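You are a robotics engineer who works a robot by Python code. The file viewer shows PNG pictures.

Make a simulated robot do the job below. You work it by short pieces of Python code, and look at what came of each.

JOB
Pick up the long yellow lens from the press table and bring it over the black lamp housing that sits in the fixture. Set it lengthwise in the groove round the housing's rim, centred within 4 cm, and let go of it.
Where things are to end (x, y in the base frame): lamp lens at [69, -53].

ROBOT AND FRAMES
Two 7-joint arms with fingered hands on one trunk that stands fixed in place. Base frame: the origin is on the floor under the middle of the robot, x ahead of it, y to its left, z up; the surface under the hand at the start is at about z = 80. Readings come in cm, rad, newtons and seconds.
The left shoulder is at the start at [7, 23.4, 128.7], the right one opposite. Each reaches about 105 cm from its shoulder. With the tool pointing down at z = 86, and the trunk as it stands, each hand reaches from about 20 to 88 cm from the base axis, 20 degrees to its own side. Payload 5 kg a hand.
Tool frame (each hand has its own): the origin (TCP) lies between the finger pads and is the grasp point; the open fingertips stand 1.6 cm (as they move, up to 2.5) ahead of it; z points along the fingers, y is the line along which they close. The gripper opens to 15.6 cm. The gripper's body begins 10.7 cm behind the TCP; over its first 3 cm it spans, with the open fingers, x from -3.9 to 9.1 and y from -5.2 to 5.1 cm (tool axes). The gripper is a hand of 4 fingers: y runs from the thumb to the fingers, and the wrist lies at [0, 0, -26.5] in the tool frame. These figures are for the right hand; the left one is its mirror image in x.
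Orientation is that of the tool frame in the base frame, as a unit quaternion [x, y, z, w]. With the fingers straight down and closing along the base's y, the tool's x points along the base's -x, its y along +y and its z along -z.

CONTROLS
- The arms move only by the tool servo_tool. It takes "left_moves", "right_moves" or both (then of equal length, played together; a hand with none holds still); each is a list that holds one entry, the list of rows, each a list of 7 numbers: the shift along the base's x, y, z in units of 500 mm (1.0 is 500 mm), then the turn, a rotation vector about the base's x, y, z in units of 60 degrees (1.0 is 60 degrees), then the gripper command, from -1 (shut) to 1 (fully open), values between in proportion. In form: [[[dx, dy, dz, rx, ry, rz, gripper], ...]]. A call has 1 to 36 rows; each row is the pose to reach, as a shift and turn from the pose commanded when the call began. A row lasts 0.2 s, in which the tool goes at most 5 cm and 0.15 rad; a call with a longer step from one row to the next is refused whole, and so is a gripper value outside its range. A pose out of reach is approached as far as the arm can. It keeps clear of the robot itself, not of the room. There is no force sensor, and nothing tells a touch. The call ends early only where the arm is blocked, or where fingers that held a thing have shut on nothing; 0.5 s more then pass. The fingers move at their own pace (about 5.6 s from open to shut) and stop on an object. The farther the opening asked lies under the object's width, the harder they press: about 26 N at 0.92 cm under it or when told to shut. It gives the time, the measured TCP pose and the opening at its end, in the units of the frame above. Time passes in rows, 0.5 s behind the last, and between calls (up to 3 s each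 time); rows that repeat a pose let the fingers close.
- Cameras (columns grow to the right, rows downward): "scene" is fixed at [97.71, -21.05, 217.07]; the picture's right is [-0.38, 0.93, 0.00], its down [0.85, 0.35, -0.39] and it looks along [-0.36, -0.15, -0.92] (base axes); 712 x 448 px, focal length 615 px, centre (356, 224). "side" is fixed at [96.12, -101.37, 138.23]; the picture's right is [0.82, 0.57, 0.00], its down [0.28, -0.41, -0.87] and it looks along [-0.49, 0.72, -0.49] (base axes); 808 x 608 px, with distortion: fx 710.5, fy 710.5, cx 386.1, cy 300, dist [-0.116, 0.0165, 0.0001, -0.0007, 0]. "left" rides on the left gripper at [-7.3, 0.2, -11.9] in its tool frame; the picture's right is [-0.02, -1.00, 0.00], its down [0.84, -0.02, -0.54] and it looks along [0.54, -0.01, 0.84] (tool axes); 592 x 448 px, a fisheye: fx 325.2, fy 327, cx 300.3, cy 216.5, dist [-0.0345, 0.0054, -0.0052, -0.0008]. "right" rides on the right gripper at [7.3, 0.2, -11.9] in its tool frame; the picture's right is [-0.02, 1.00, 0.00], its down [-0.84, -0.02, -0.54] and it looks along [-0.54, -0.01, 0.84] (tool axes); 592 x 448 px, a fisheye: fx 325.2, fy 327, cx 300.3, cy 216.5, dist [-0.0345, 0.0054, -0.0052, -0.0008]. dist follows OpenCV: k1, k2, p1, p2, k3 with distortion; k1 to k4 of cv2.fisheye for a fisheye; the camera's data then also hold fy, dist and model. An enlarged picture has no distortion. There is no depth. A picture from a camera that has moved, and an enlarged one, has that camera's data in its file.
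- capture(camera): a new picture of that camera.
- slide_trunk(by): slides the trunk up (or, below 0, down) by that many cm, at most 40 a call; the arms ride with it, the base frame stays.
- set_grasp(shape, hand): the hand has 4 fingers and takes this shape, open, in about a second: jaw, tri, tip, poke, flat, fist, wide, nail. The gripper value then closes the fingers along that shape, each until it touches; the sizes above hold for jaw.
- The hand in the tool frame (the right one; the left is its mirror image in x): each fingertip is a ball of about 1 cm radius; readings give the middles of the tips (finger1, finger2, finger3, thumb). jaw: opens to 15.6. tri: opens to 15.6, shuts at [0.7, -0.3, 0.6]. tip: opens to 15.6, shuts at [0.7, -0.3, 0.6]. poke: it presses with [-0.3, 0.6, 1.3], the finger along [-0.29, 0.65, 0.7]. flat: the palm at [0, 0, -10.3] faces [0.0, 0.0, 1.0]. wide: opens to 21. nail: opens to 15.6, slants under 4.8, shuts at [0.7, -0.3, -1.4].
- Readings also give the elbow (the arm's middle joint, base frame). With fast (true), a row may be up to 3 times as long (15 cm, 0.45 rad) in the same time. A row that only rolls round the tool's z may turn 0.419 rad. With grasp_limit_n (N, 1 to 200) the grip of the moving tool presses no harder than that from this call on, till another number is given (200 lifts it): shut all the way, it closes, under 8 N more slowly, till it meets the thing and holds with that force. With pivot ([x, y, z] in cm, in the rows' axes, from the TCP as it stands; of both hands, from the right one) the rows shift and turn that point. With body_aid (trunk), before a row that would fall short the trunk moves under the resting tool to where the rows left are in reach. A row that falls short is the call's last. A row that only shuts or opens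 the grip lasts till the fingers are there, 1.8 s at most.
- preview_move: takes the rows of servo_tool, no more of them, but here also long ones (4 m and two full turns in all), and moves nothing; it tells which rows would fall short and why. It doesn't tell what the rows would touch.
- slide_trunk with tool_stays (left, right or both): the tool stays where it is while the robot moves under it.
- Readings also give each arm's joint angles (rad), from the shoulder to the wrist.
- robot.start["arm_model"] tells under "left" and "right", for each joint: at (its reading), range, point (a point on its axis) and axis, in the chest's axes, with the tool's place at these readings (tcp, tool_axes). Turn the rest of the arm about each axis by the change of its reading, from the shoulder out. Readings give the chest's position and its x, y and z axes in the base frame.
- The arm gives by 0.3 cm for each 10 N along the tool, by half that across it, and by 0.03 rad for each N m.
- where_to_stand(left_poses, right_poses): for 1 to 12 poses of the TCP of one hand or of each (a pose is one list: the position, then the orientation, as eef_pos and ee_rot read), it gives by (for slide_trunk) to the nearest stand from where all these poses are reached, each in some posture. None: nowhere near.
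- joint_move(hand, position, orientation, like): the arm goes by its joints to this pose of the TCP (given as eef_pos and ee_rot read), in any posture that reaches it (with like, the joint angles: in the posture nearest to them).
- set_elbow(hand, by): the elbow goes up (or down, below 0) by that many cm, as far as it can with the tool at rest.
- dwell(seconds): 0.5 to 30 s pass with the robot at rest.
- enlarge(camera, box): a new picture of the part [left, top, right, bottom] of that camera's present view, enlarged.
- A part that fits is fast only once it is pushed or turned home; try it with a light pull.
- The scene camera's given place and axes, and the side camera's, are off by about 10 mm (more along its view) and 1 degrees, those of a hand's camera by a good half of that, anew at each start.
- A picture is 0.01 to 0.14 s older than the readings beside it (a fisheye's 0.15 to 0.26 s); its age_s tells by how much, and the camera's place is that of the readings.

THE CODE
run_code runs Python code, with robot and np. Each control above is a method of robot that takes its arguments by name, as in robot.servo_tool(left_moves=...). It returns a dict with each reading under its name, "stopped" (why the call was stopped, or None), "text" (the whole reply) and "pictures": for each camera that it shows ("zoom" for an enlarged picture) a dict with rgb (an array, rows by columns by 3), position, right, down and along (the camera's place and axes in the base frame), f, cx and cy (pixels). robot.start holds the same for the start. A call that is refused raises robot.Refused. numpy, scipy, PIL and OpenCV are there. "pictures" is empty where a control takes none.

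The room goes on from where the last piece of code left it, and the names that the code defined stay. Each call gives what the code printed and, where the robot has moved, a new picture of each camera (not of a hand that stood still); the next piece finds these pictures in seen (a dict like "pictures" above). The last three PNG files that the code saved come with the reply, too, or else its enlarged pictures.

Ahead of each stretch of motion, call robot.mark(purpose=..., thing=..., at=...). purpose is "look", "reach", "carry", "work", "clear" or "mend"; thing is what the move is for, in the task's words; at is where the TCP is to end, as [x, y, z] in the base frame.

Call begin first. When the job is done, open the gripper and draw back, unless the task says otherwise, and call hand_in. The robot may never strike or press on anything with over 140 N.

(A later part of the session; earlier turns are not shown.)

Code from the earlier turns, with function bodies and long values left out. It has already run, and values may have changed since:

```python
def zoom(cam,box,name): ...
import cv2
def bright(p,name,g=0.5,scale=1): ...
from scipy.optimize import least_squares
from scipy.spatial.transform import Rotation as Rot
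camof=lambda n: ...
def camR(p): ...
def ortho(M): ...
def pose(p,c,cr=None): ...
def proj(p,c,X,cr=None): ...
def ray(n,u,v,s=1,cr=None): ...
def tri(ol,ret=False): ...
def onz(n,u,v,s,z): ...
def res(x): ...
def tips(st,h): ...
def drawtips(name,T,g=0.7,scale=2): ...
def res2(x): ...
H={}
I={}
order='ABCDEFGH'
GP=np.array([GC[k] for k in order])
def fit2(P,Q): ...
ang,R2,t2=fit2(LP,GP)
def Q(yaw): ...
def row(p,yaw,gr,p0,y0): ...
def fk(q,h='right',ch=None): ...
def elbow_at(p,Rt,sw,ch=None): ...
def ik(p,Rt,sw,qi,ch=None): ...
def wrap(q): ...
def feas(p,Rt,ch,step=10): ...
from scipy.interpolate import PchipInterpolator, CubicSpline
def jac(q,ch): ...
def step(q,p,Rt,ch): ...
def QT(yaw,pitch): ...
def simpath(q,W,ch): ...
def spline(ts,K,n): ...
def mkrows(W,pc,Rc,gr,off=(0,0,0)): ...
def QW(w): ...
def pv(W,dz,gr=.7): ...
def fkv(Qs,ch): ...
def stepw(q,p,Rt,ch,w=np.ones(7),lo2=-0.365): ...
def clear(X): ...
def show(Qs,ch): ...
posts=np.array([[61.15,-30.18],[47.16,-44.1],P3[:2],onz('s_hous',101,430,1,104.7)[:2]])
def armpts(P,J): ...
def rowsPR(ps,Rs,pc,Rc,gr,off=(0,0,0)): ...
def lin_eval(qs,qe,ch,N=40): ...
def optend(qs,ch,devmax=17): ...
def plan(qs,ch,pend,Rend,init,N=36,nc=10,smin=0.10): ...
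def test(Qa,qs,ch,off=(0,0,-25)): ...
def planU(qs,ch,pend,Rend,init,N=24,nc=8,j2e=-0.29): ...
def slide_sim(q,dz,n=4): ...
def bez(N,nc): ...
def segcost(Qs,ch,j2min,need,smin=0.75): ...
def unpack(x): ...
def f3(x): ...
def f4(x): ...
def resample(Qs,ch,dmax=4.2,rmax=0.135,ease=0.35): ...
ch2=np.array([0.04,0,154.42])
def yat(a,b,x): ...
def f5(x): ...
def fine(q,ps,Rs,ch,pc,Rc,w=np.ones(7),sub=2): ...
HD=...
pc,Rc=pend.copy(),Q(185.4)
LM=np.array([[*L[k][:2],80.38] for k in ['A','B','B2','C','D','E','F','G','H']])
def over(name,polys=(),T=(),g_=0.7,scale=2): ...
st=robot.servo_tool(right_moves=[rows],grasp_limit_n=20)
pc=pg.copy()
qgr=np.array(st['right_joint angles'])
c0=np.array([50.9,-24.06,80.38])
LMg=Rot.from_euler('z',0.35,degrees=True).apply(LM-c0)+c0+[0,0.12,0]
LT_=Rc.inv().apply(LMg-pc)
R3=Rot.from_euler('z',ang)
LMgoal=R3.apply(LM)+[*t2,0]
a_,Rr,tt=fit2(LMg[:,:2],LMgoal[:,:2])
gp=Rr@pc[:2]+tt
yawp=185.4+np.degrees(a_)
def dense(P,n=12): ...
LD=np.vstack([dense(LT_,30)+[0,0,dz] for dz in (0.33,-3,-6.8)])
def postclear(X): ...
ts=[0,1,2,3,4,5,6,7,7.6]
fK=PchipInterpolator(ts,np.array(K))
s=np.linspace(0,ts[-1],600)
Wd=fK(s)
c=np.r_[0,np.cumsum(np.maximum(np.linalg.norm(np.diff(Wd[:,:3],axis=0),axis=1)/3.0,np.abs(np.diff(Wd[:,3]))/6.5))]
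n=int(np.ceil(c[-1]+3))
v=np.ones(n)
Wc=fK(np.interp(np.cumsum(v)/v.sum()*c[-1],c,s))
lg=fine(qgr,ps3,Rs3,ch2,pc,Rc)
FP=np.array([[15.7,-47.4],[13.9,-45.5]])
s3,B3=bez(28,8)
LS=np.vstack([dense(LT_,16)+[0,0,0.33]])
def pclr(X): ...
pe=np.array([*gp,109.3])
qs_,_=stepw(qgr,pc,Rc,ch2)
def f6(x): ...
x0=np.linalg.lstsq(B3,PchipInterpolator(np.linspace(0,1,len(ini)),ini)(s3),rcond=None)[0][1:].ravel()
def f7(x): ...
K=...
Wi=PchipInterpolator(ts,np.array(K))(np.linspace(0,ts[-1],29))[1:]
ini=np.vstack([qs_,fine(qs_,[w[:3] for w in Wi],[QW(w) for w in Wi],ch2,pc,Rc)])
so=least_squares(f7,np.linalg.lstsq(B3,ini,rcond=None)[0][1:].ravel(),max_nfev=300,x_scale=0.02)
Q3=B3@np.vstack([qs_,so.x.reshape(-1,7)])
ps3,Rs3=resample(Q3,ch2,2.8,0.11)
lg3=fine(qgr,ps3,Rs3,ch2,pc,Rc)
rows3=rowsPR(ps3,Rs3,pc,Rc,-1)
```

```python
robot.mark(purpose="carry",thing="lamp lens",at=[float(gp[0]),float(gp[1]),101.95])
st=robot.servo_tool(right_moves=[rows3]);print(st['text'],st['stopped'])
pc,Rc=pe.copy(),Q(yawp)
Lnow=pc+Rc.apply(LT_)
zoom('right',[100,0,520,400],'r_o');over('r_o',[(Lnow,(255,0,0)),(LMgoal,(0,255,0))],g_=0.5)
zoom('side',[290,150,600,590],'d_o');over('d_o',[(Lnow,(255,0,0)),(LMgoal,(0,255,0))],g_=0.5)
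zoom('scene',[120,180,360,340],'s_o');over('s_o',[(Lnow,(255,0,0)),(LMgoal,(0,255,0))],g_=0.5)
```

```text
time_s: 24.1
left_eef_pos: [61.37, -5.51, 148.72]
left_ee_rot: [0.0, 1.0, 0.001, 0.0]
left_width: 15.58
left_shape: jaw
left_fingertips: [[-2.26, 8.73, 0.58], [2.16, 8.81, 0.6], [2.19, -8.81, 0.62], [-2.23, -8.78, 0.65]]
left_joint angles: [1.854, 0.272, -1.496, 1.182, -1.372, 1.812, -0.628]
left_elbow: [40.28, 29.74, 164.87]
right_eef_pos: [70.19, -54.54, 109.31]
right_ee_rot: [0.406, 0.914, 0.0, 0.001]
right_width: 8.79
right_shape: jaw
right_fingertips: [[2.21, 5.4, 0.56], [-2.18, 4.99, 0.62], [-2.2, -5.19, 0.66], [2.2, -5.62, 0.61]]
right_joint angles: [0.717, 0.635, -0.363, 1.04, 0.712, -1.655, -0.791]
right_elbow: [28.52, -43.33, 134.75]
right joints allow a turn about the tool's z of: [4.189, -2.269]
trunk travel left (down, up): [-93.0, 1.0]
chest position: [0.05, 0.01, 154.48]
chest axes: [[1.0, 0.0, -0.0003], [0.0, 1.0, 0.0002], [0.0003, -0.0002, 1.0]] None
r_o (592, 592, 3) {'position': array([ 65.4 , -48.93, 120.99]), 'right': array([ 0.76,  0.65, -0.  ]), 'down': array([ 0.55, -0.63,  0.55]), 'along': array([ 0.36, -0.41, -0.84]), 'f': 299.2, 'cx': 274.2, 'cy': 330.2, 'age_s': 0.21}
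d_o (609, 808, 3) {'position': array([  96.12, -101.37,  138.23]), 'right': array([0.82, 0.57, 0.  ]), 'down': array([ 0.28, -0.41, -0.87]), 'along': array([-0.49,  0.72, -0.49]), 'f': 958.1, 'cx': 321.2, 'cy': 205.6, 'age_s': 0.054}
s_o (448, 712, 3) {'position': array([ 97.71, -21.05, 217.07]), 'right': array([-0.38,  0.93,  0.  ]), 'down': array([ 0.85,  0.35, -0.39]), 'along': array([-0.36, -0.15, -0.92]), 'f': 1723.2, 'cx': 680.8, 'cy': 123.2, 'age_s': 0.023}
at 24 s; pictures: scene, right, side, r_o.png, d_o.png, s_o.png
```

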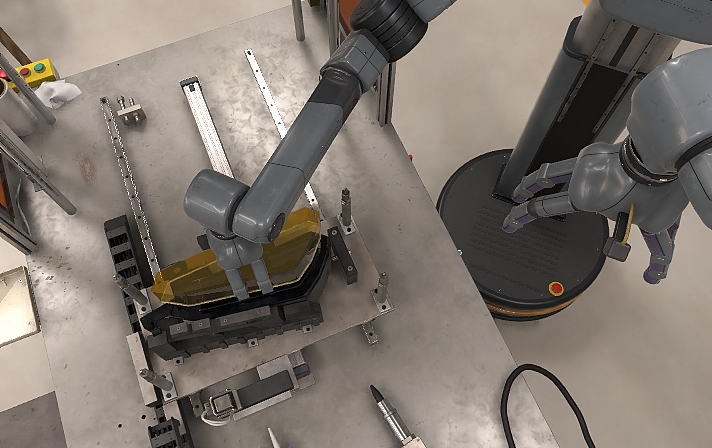

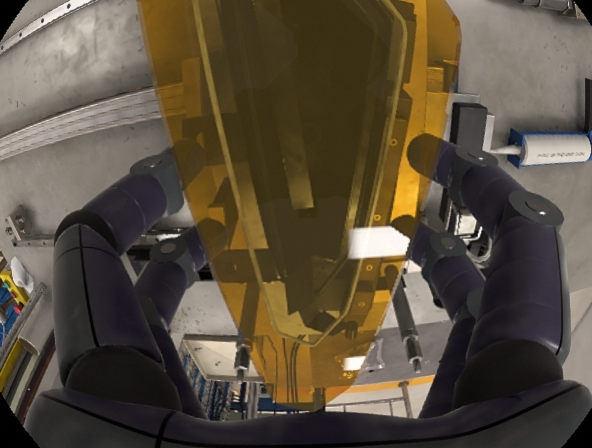

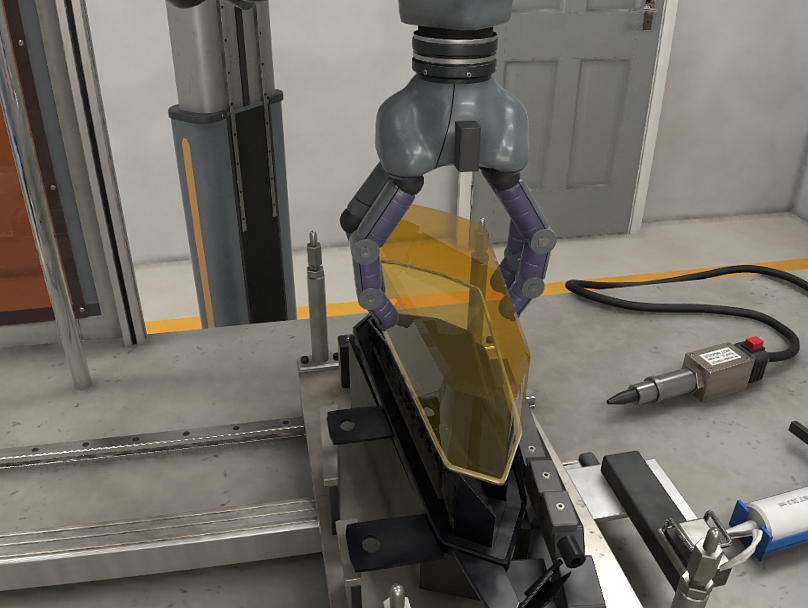

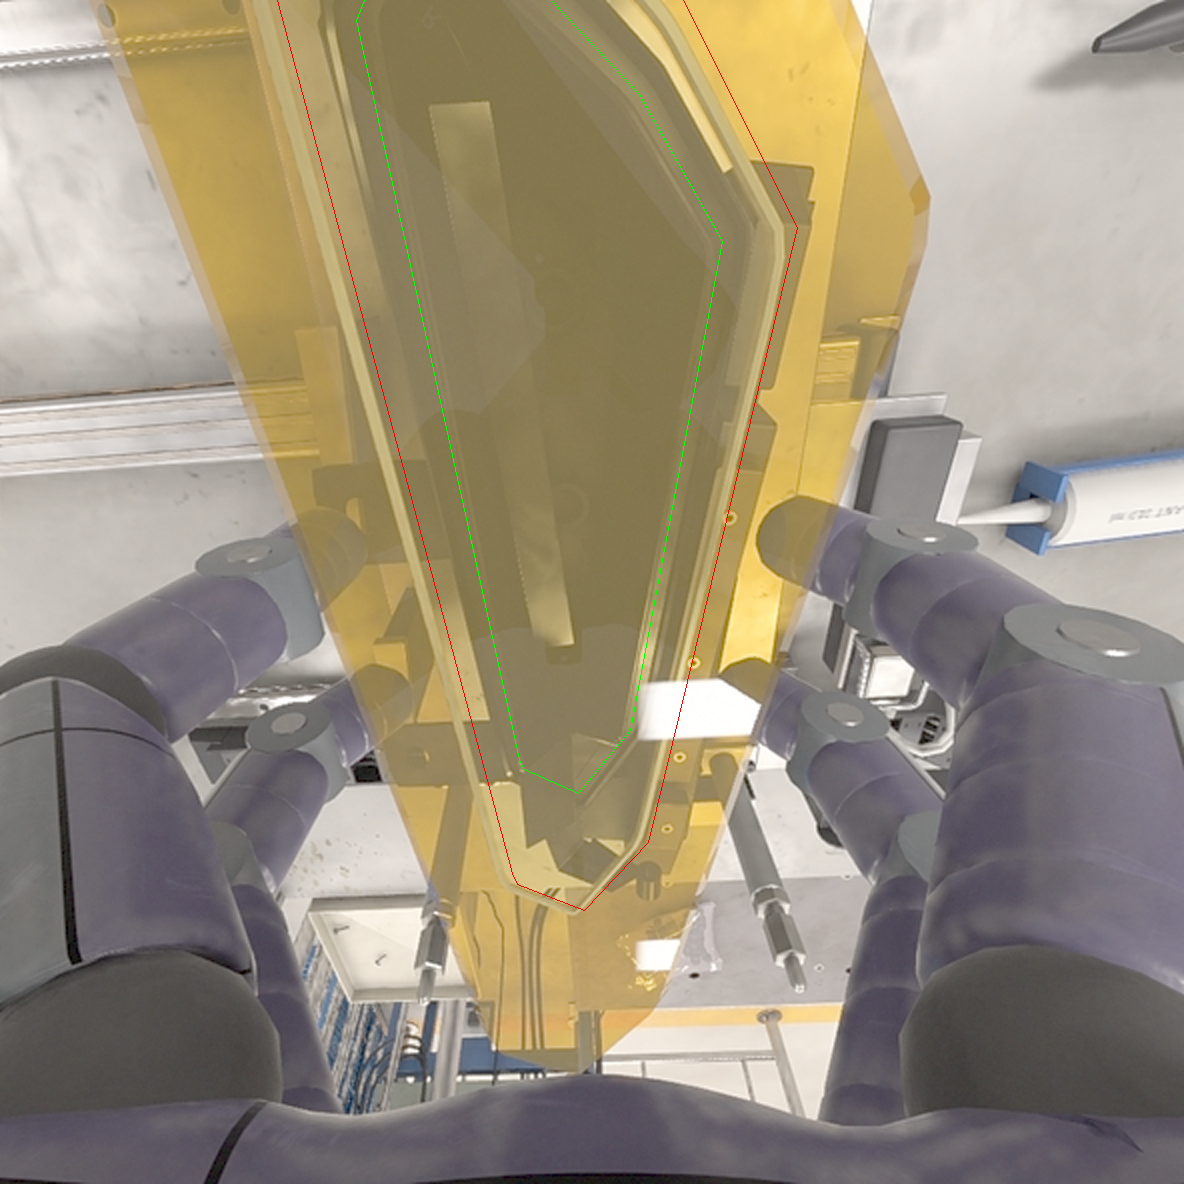

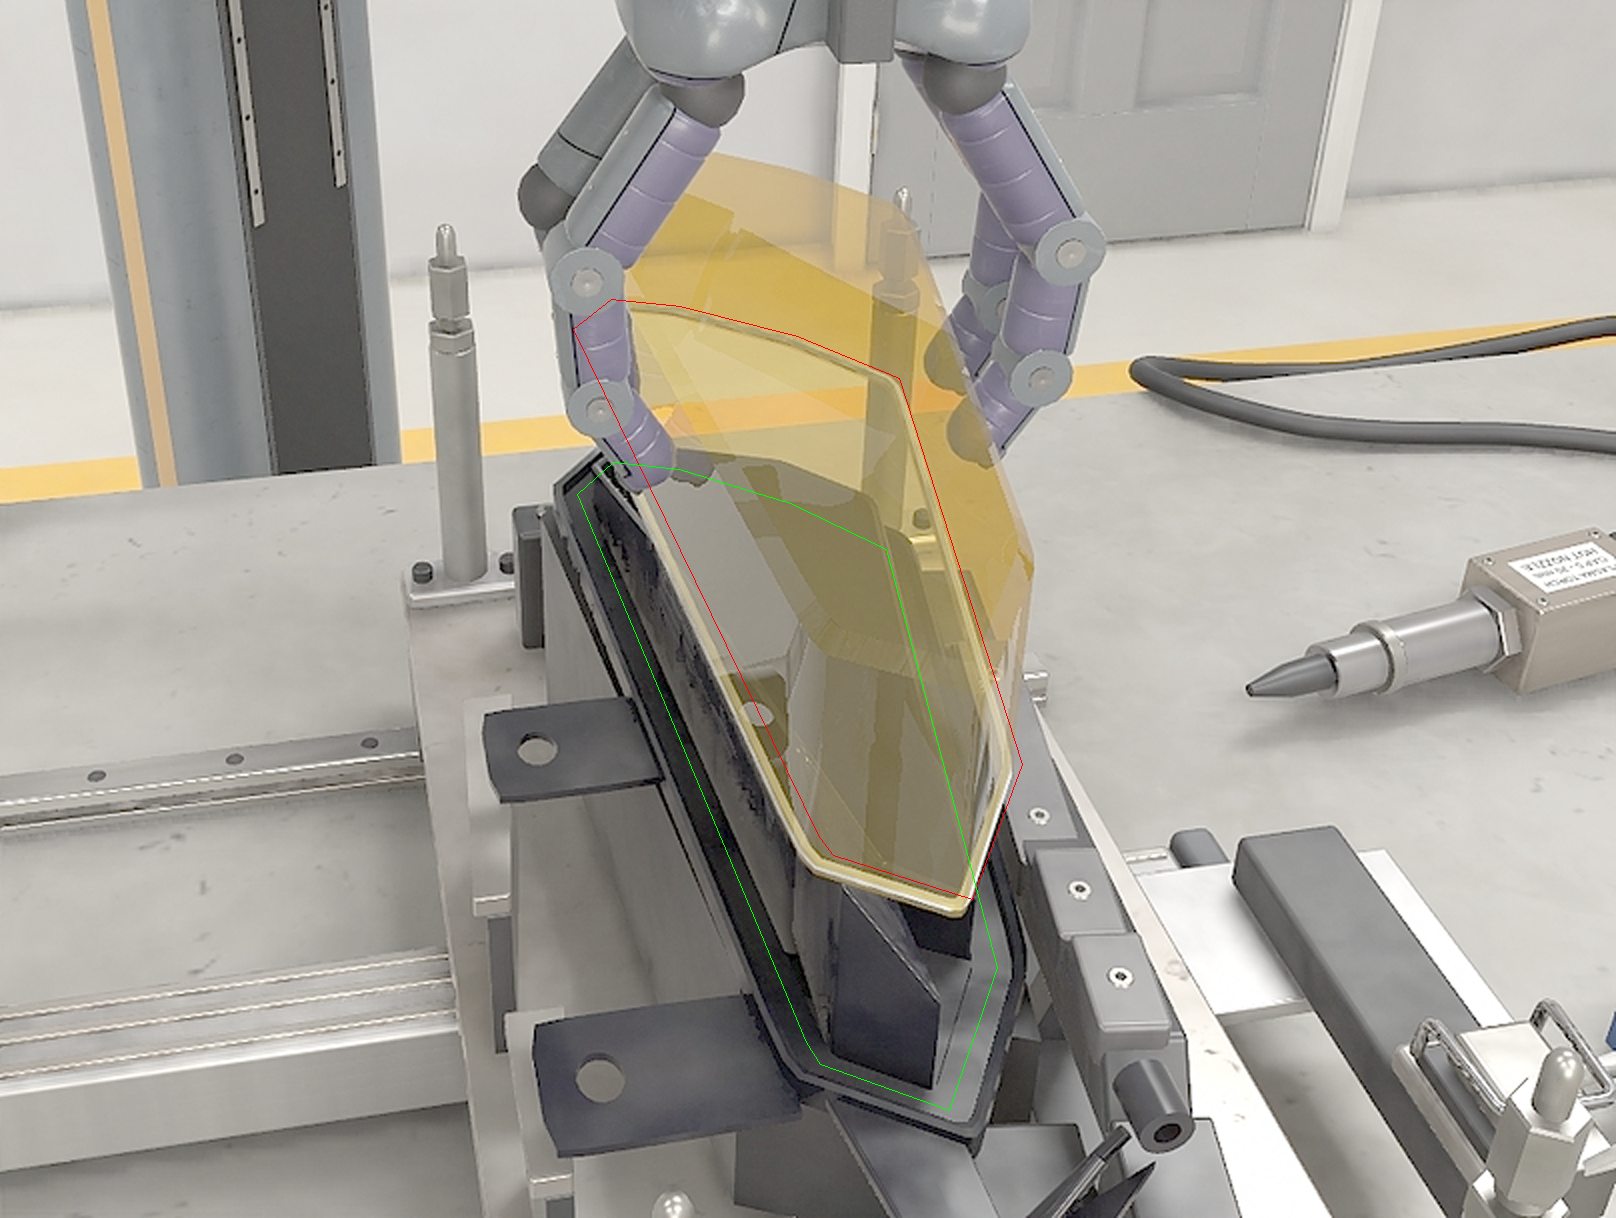

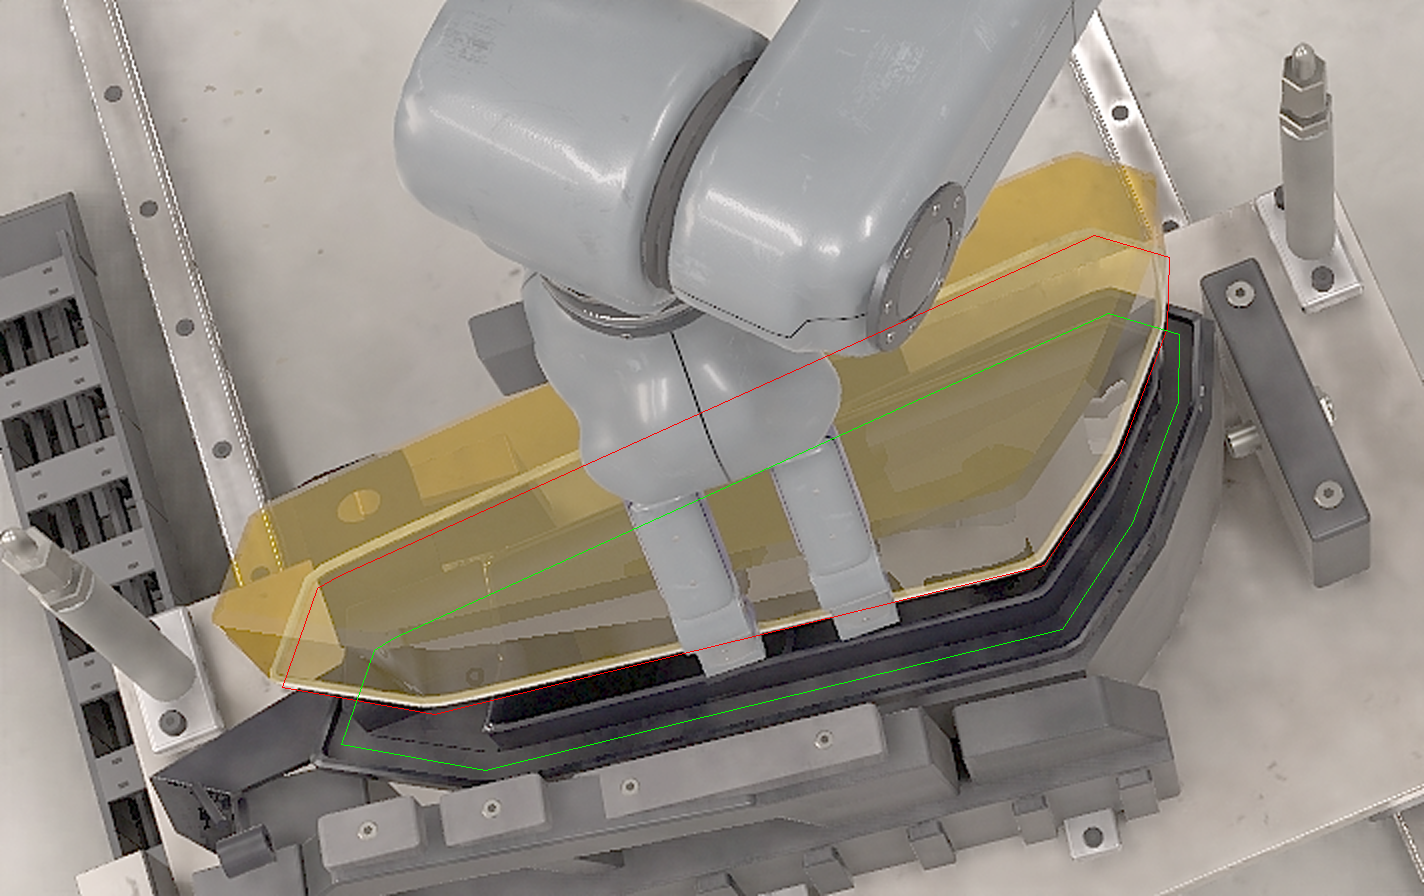

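```python
p=zoom('side',[410,400,550,505],'d_o1'); bright(p,'d_o1',0.6,2)
p=zoom('scene',[145,255,225,320],'s_o1'); bright(p,'s_o1',0.6,2)
p=zoom('scene',[265,205,345,298],'s_o2'); bright(p,'s_o2',0.6,2)
```

```text
d_o1 (609, 808, 3) {'position': array([  96.12, -101.37,  138.23]), 'right': array([0.82, 0.57, 0.  ]), 'down': array([ 0.28, -0.41, -0.87]), 'along': array([-0.49,  0.72, -0.49]), 'f': 4000.4, 'cx': -133.0, 'cy': -564.5, 'age_s': 0.054}
s_o1 (448, 712, 3) {'position': array([ 97.71, -21.05, 217.07]), 'right': array([-0.38,  0.93,  0.  ]), 'down': array([ 0.85,  0.35, -0.39]), 'along': array([-0.36, -0.15, -0.92]), 'f': 4241.8, 'cx': 1534.6, 'cy': -213.7, 'age_s': 0.023}
s_o2 (448, 712, 3) {'position': array([ 97.71, -21.05, 217.07]), 'right': array([-0.38,  0.93,  0.  ]), 'down': array([ 0.85,  0.35, -0.39]), 'along': array([-0.36, -0.15, -0.92]), 'f': 2964.7, 'cx': 601.7, 'cy': 91.5, 'age_s': 0.023}
at 24 s; pictures: d_o1.png, s_o1.png, s_o2.png
```

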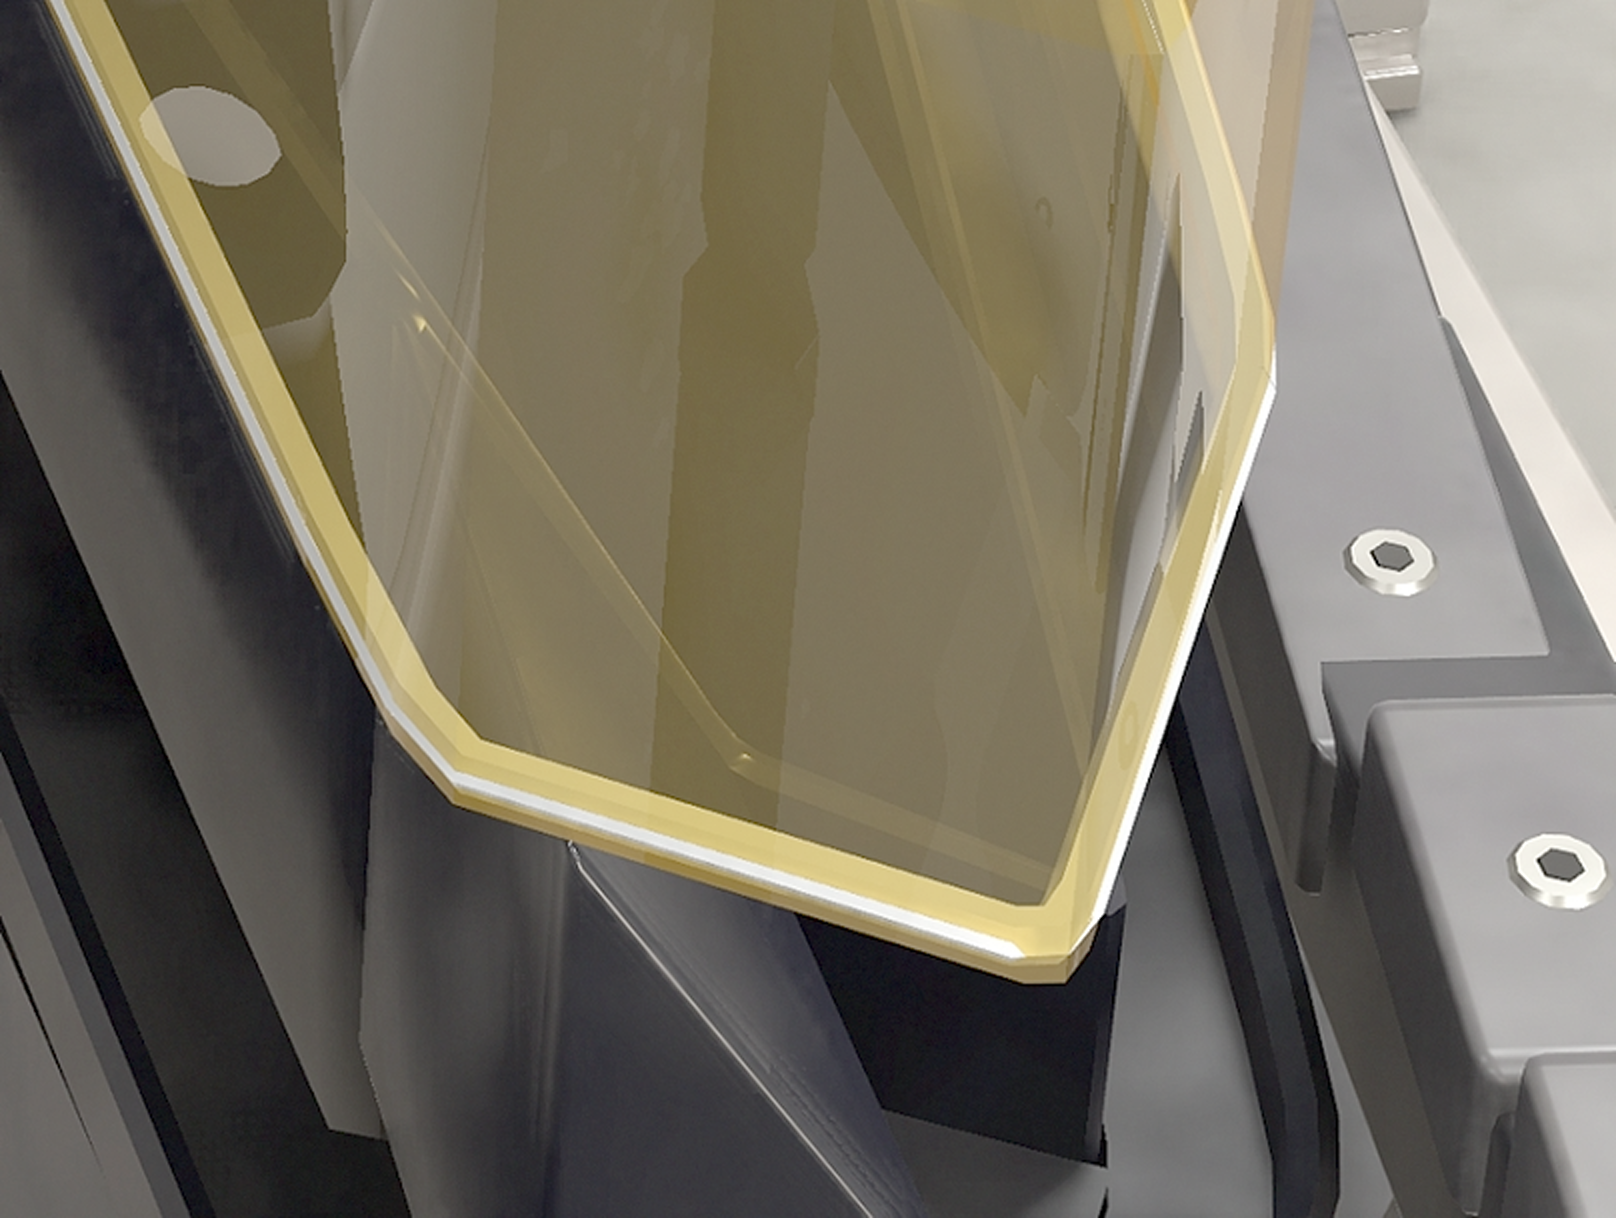

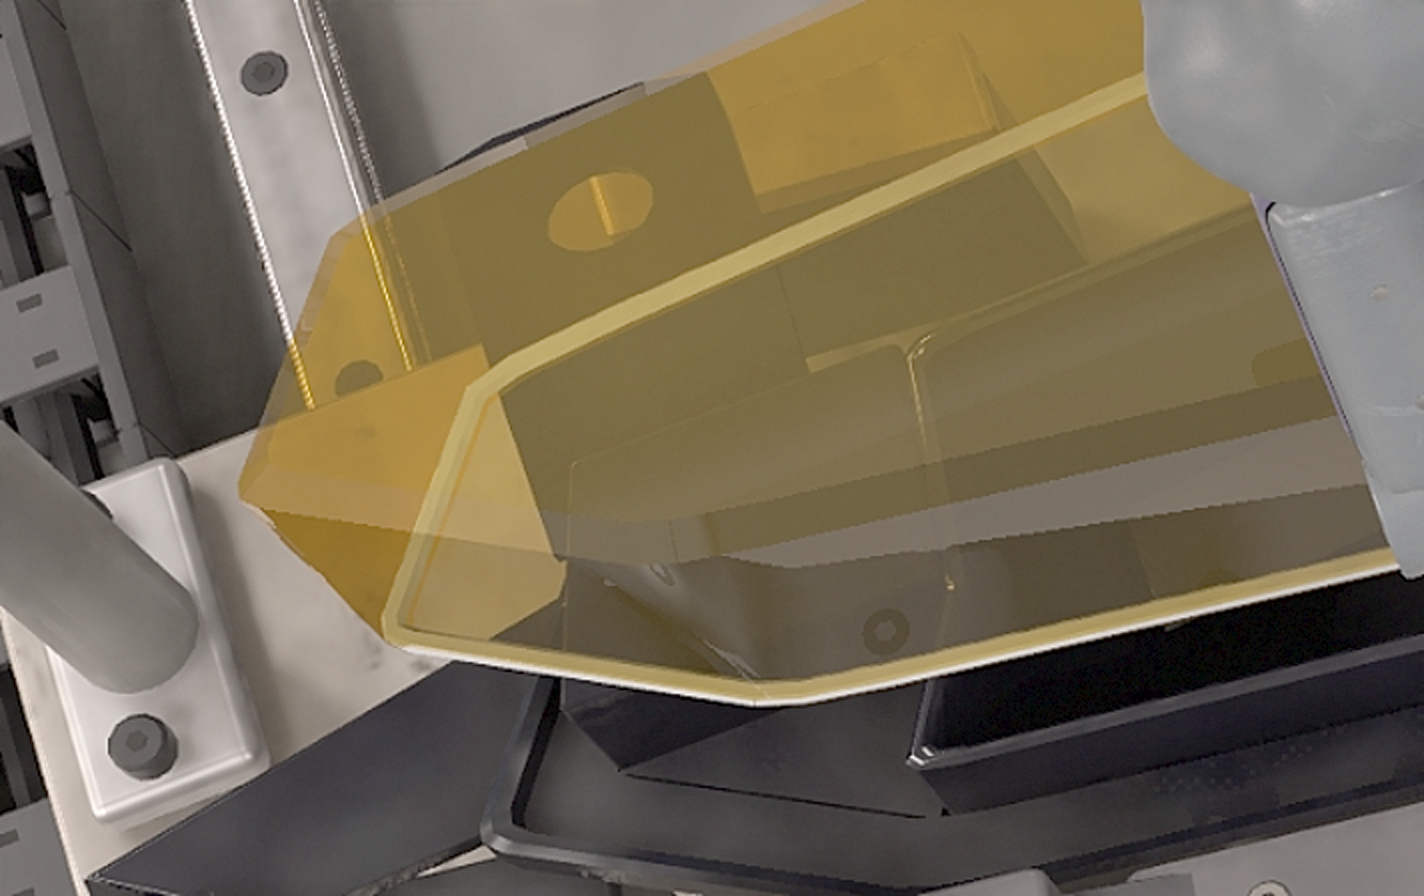

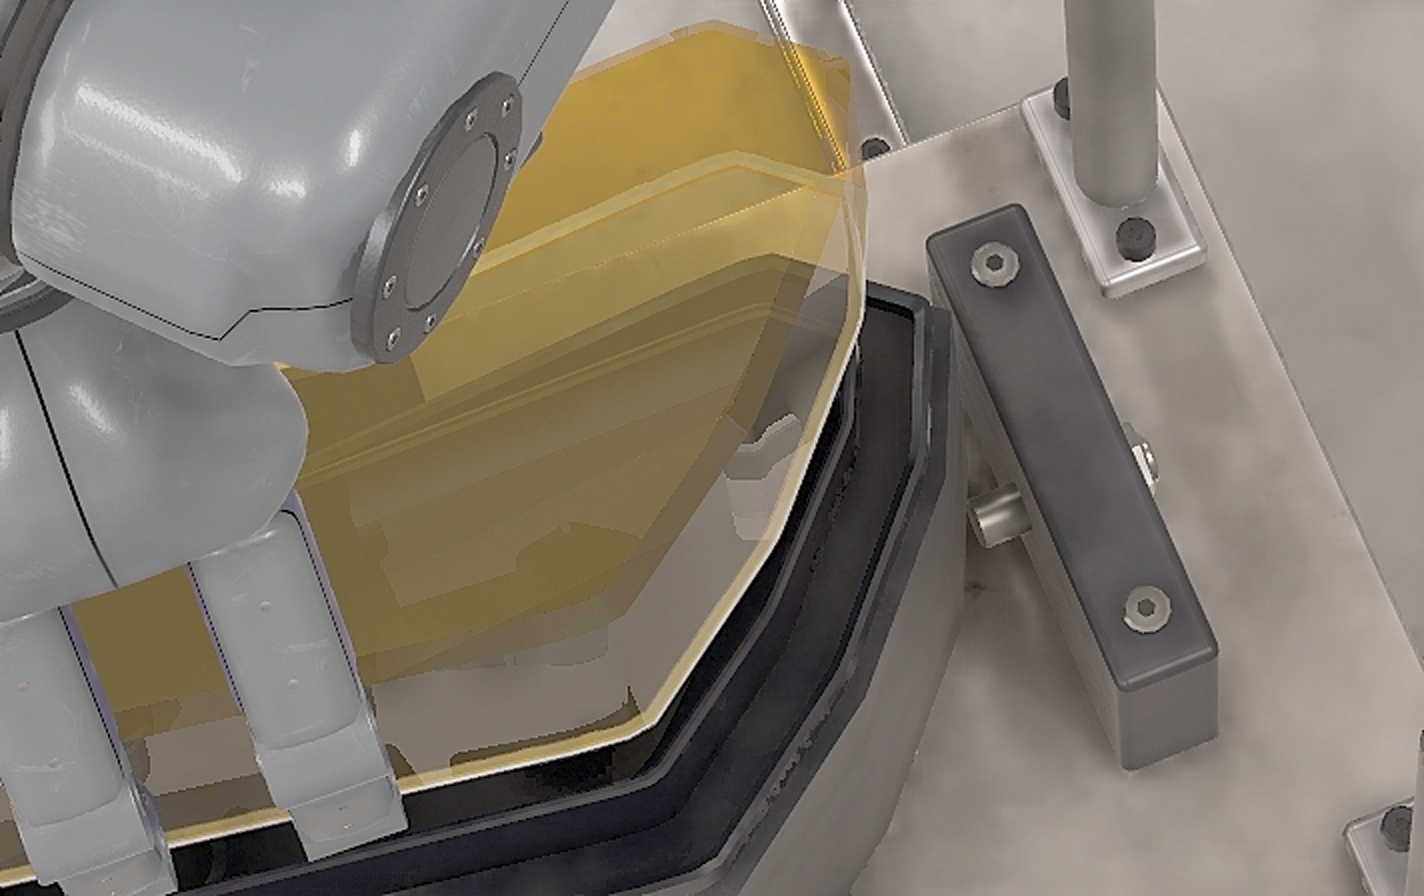

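```python
O={'A':[('d_o1',1055,935,2),('s_o1',394,631,2)],'B':[('d_o1',465,770,2),('s_o1',477,394,2)],'B2':[('d_o1',405,705,2),('s_o1',512,370,2)],
'H':[('d_o1',1254,355,2),('s_o1',778,693,2)],'G':[('d_o',893,382,2),('s_o2',643,724,2)],'F':[('d_o',790,338,2),('s_o2',772,538,2)],'E':[('d_o',678,312,2),('s_o2',856,322,2)]}
N={}
for k,o in O.items(): N[k],e=tri(o,True);print(k,N[k],e)
zr=np.median([v[2] for v in N.values()])
N['C']=onz('s_o2',737,160,2,zr);N['D']=onz('s_o2',855,194,2,zr)
for k in 'EF': N[k]=onz(*O[k][1],zr)
ks=['A','B','B2','C','D','E','F','G','H'];NP=np.array([N[k] for k in ks])
print(NP-LMgoal)
a_,Rr,tt=fit2(NP[:,:2],LMgoal[:,:2]);print('vs goal model',np.degrees(a_),Rr@pc[:2]+tt-pc[:2])
a2,Rr2,tt2=fit2(np.array([N[k][:2] for k in order]),GP);print('vs groove',np.degrees(a2),Rr2@pc[:2]+tt2-pc[:2])
# gaps from the rim's centre line to inner wall corners / outer rim, after correction
def sdist(P,X): return cv2.pointPolygonTest((P[:,:2]*1000).astype(np.float32),tuple(map(float,X[:2]*1000)),True)/1000
NC=NP[:,:2]@Rr2.T+tt2
print('inner',{k:round(sdist(NC,v),2) for k,v in I.items()});print('outer',{k:round(sdist(NC,v),2) for k,v in H.items()})
print('rim z',zr,'floor',I['Afoot'][2],I['Hfoot'][2],I['Cfoot'][2])
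```

```text
A [ 82.02 -67.24 104.88] [0.03 0.03]
B [ 78.56 -67.89 104.8 ] [0. 0.]
B2 [ 78.03 -67.62 104.81] [0.04 0.04]
H [ 80.8  -61.96 104.86] [0.02 0.02]
G [ 68.58 -45.13 104.85] [0. 0.]
F [ 63.96 -44.36 104.89] [0.07 0.07]
E [ 59.07 -44.65 104.76] [0.03 0.03]
[[-0.2  -0.38  7.35]
 [-0.16 -0.46  7.27]
 [-0.02 -0.61  7.28]
 [-0.04 -0.16  7.32]
 [-0.04 -0.39  7.32]
 [ 0.05 -0.27  7.32]
 [ 0.03 -0.3   7.32]
 [-0.05 -0.34  7.32]
 [-0.32 -0.3   7.33]]
vs goal model 0.38789889481620876 [0.08 0.36]
vs groove 0.39425425400214276 [0.1  0.34]
inner {'C': 0.67, 'D': 0.72, 'E': 0.75, 'F': 0.82, 'G': 0.72, 'H': 0.69, 'B2': 1.31, 'A': 0.63, 'B': 0.68, 'Afoot': 0.6, 'Hfoot': 0.57, 'Cfoot': 0.49}
outer {'A': -1.0, 'B': -0.77, 'C': -0.93, 'D': -0.96, 'E': -0.78, 'F': -0.91, 'G': -0.94, 'H': -0.87}
rim z 104.85016518286511 floor 97.2291972340822 97.24097577756285 97.16653116441577
at 24 s; pictures: none, as the robot has not moved
```

```python
dzs=[0.25,0.7,1.6,2.8,4.0,5.1,6.0,6.6,7.0,7.3,7.5]
fr=[0.6,1,1,1,1,1,1,1,1,1,1]
ps=[pc+[0.1*f_,0.35*f_,-d] for d,f_ in zip(dzs,fr)];Rs=[Q(yawp+0.39*f_) for f_ in fr]
robot.mark(purpose="carry",thing="lamp lens",at=list(map(float,ps[-1])))
st=robot.servo_tool(right_moves=[rowsPR(ps,Rs,pc,Rc,-1)]);print(st['text'],st['stopped'])
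pc,Rc=ps[-1],Rs[-1];print(pc)
zoom('right',[100,0,520,400],'r_p');over('r_p',[],g_=0.5)
zoom('side',[400,455,560,580],'d_p');over('d_p',[(LMgoal,(0,255,0))],g_=0.5)
zoom('scene',[150,205,345,325],'s_p');over('s_p',[(LMgoal,(0,255,0))],g_=0.5)
```

```text
time_s: 26.5
left_eef_pos: [61.39, -5.56, 148.73]
left_ee_rot: [0.0, 1.0, 0.001, 0.0]
left_width: 15.58
left_shape: jaw
left_fingertips: [[-2.26, 8.73, 0.58], [2.16, 8.81, 0.6], [2.19, -8.81, 0.62], [-2.23, -8.78, 0.65]]
left_joint angles: [1.854, 0.272, -1.496, 1.182, -1.372, 1.812, -0.628]
left_elbow: [40.28, 29.74, 164.87]
right_eef_pos: [70.41, -54.21, 101.95]
right_ee_rot: [0.401, 0.916, 0.0, 0.0]
right_width: 8.79
right_shape: jaw
right_fingertips: [[2.21, 5.4, 0.56], [-2.22, 4.91, 0.59], [-2.2, -5.19, 0.66], [2.2, -5.62, 0.61]]
right_joint angles: [0.733, 0.571, -0.417, 0.853, 0.695, -1.497, -0.843]
right_elbow: [29.39, -41.11, 134.12]
right joints allow a turn about the tool's z of: [4.189, -2.269]
trunk travel left (down, up): [-93.0, 1.0]
chest position: [-0.03, 0.01, 154.49]
chest axes: [[1.0, 0.0, 0.0001], [0.0, 1.0, 0.0], [-0.0001, 0.0, 1.0]] None
[ 70.37 -54.04 101.8 ]
r_p (592, 592, 3) {'position': array([ 65.57, -48.75, 113.8 ]), 'right': array([0.75, 0.66, 0.  ]), 'down': array([ 0.55, -0.63,  0.54]), 'along': array([ 0.36, -0.41, -0.84]), 'f': 299.2, 'cx': 274.2, 'cy': 330.2, 'age_s': 0.189}
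d_p (609, 808, 3) {'position': array([  96.12, -101.37,  138.23]), 'right': array([0.82, 0.57, 0.  ]), 'down': array([ 0.28, -0.41, -0.87]), 'along': array([-0.49,  0.72, -0.49]), 'f': 3290.6, 'cx': -42.1, 'cy': -722.0, 'age_s': 0.034}
s_p (448, 712, 3) {'position': array([ 97.71, -21.05, 217.07]), 'right': array([-0.38,  0.93,  0.  ]), 'down': array([ 0.85,  0.35, -0.39]), 'along': array([-0.36, -0.15, -0.92]), 'f': 2247.1, 'cx': 752.2, 'cy': 74.3, 'age_s': 0.036}
at 27 s; pictures: scene, right, side, r_p.png, d_p.png, s_p.png
```

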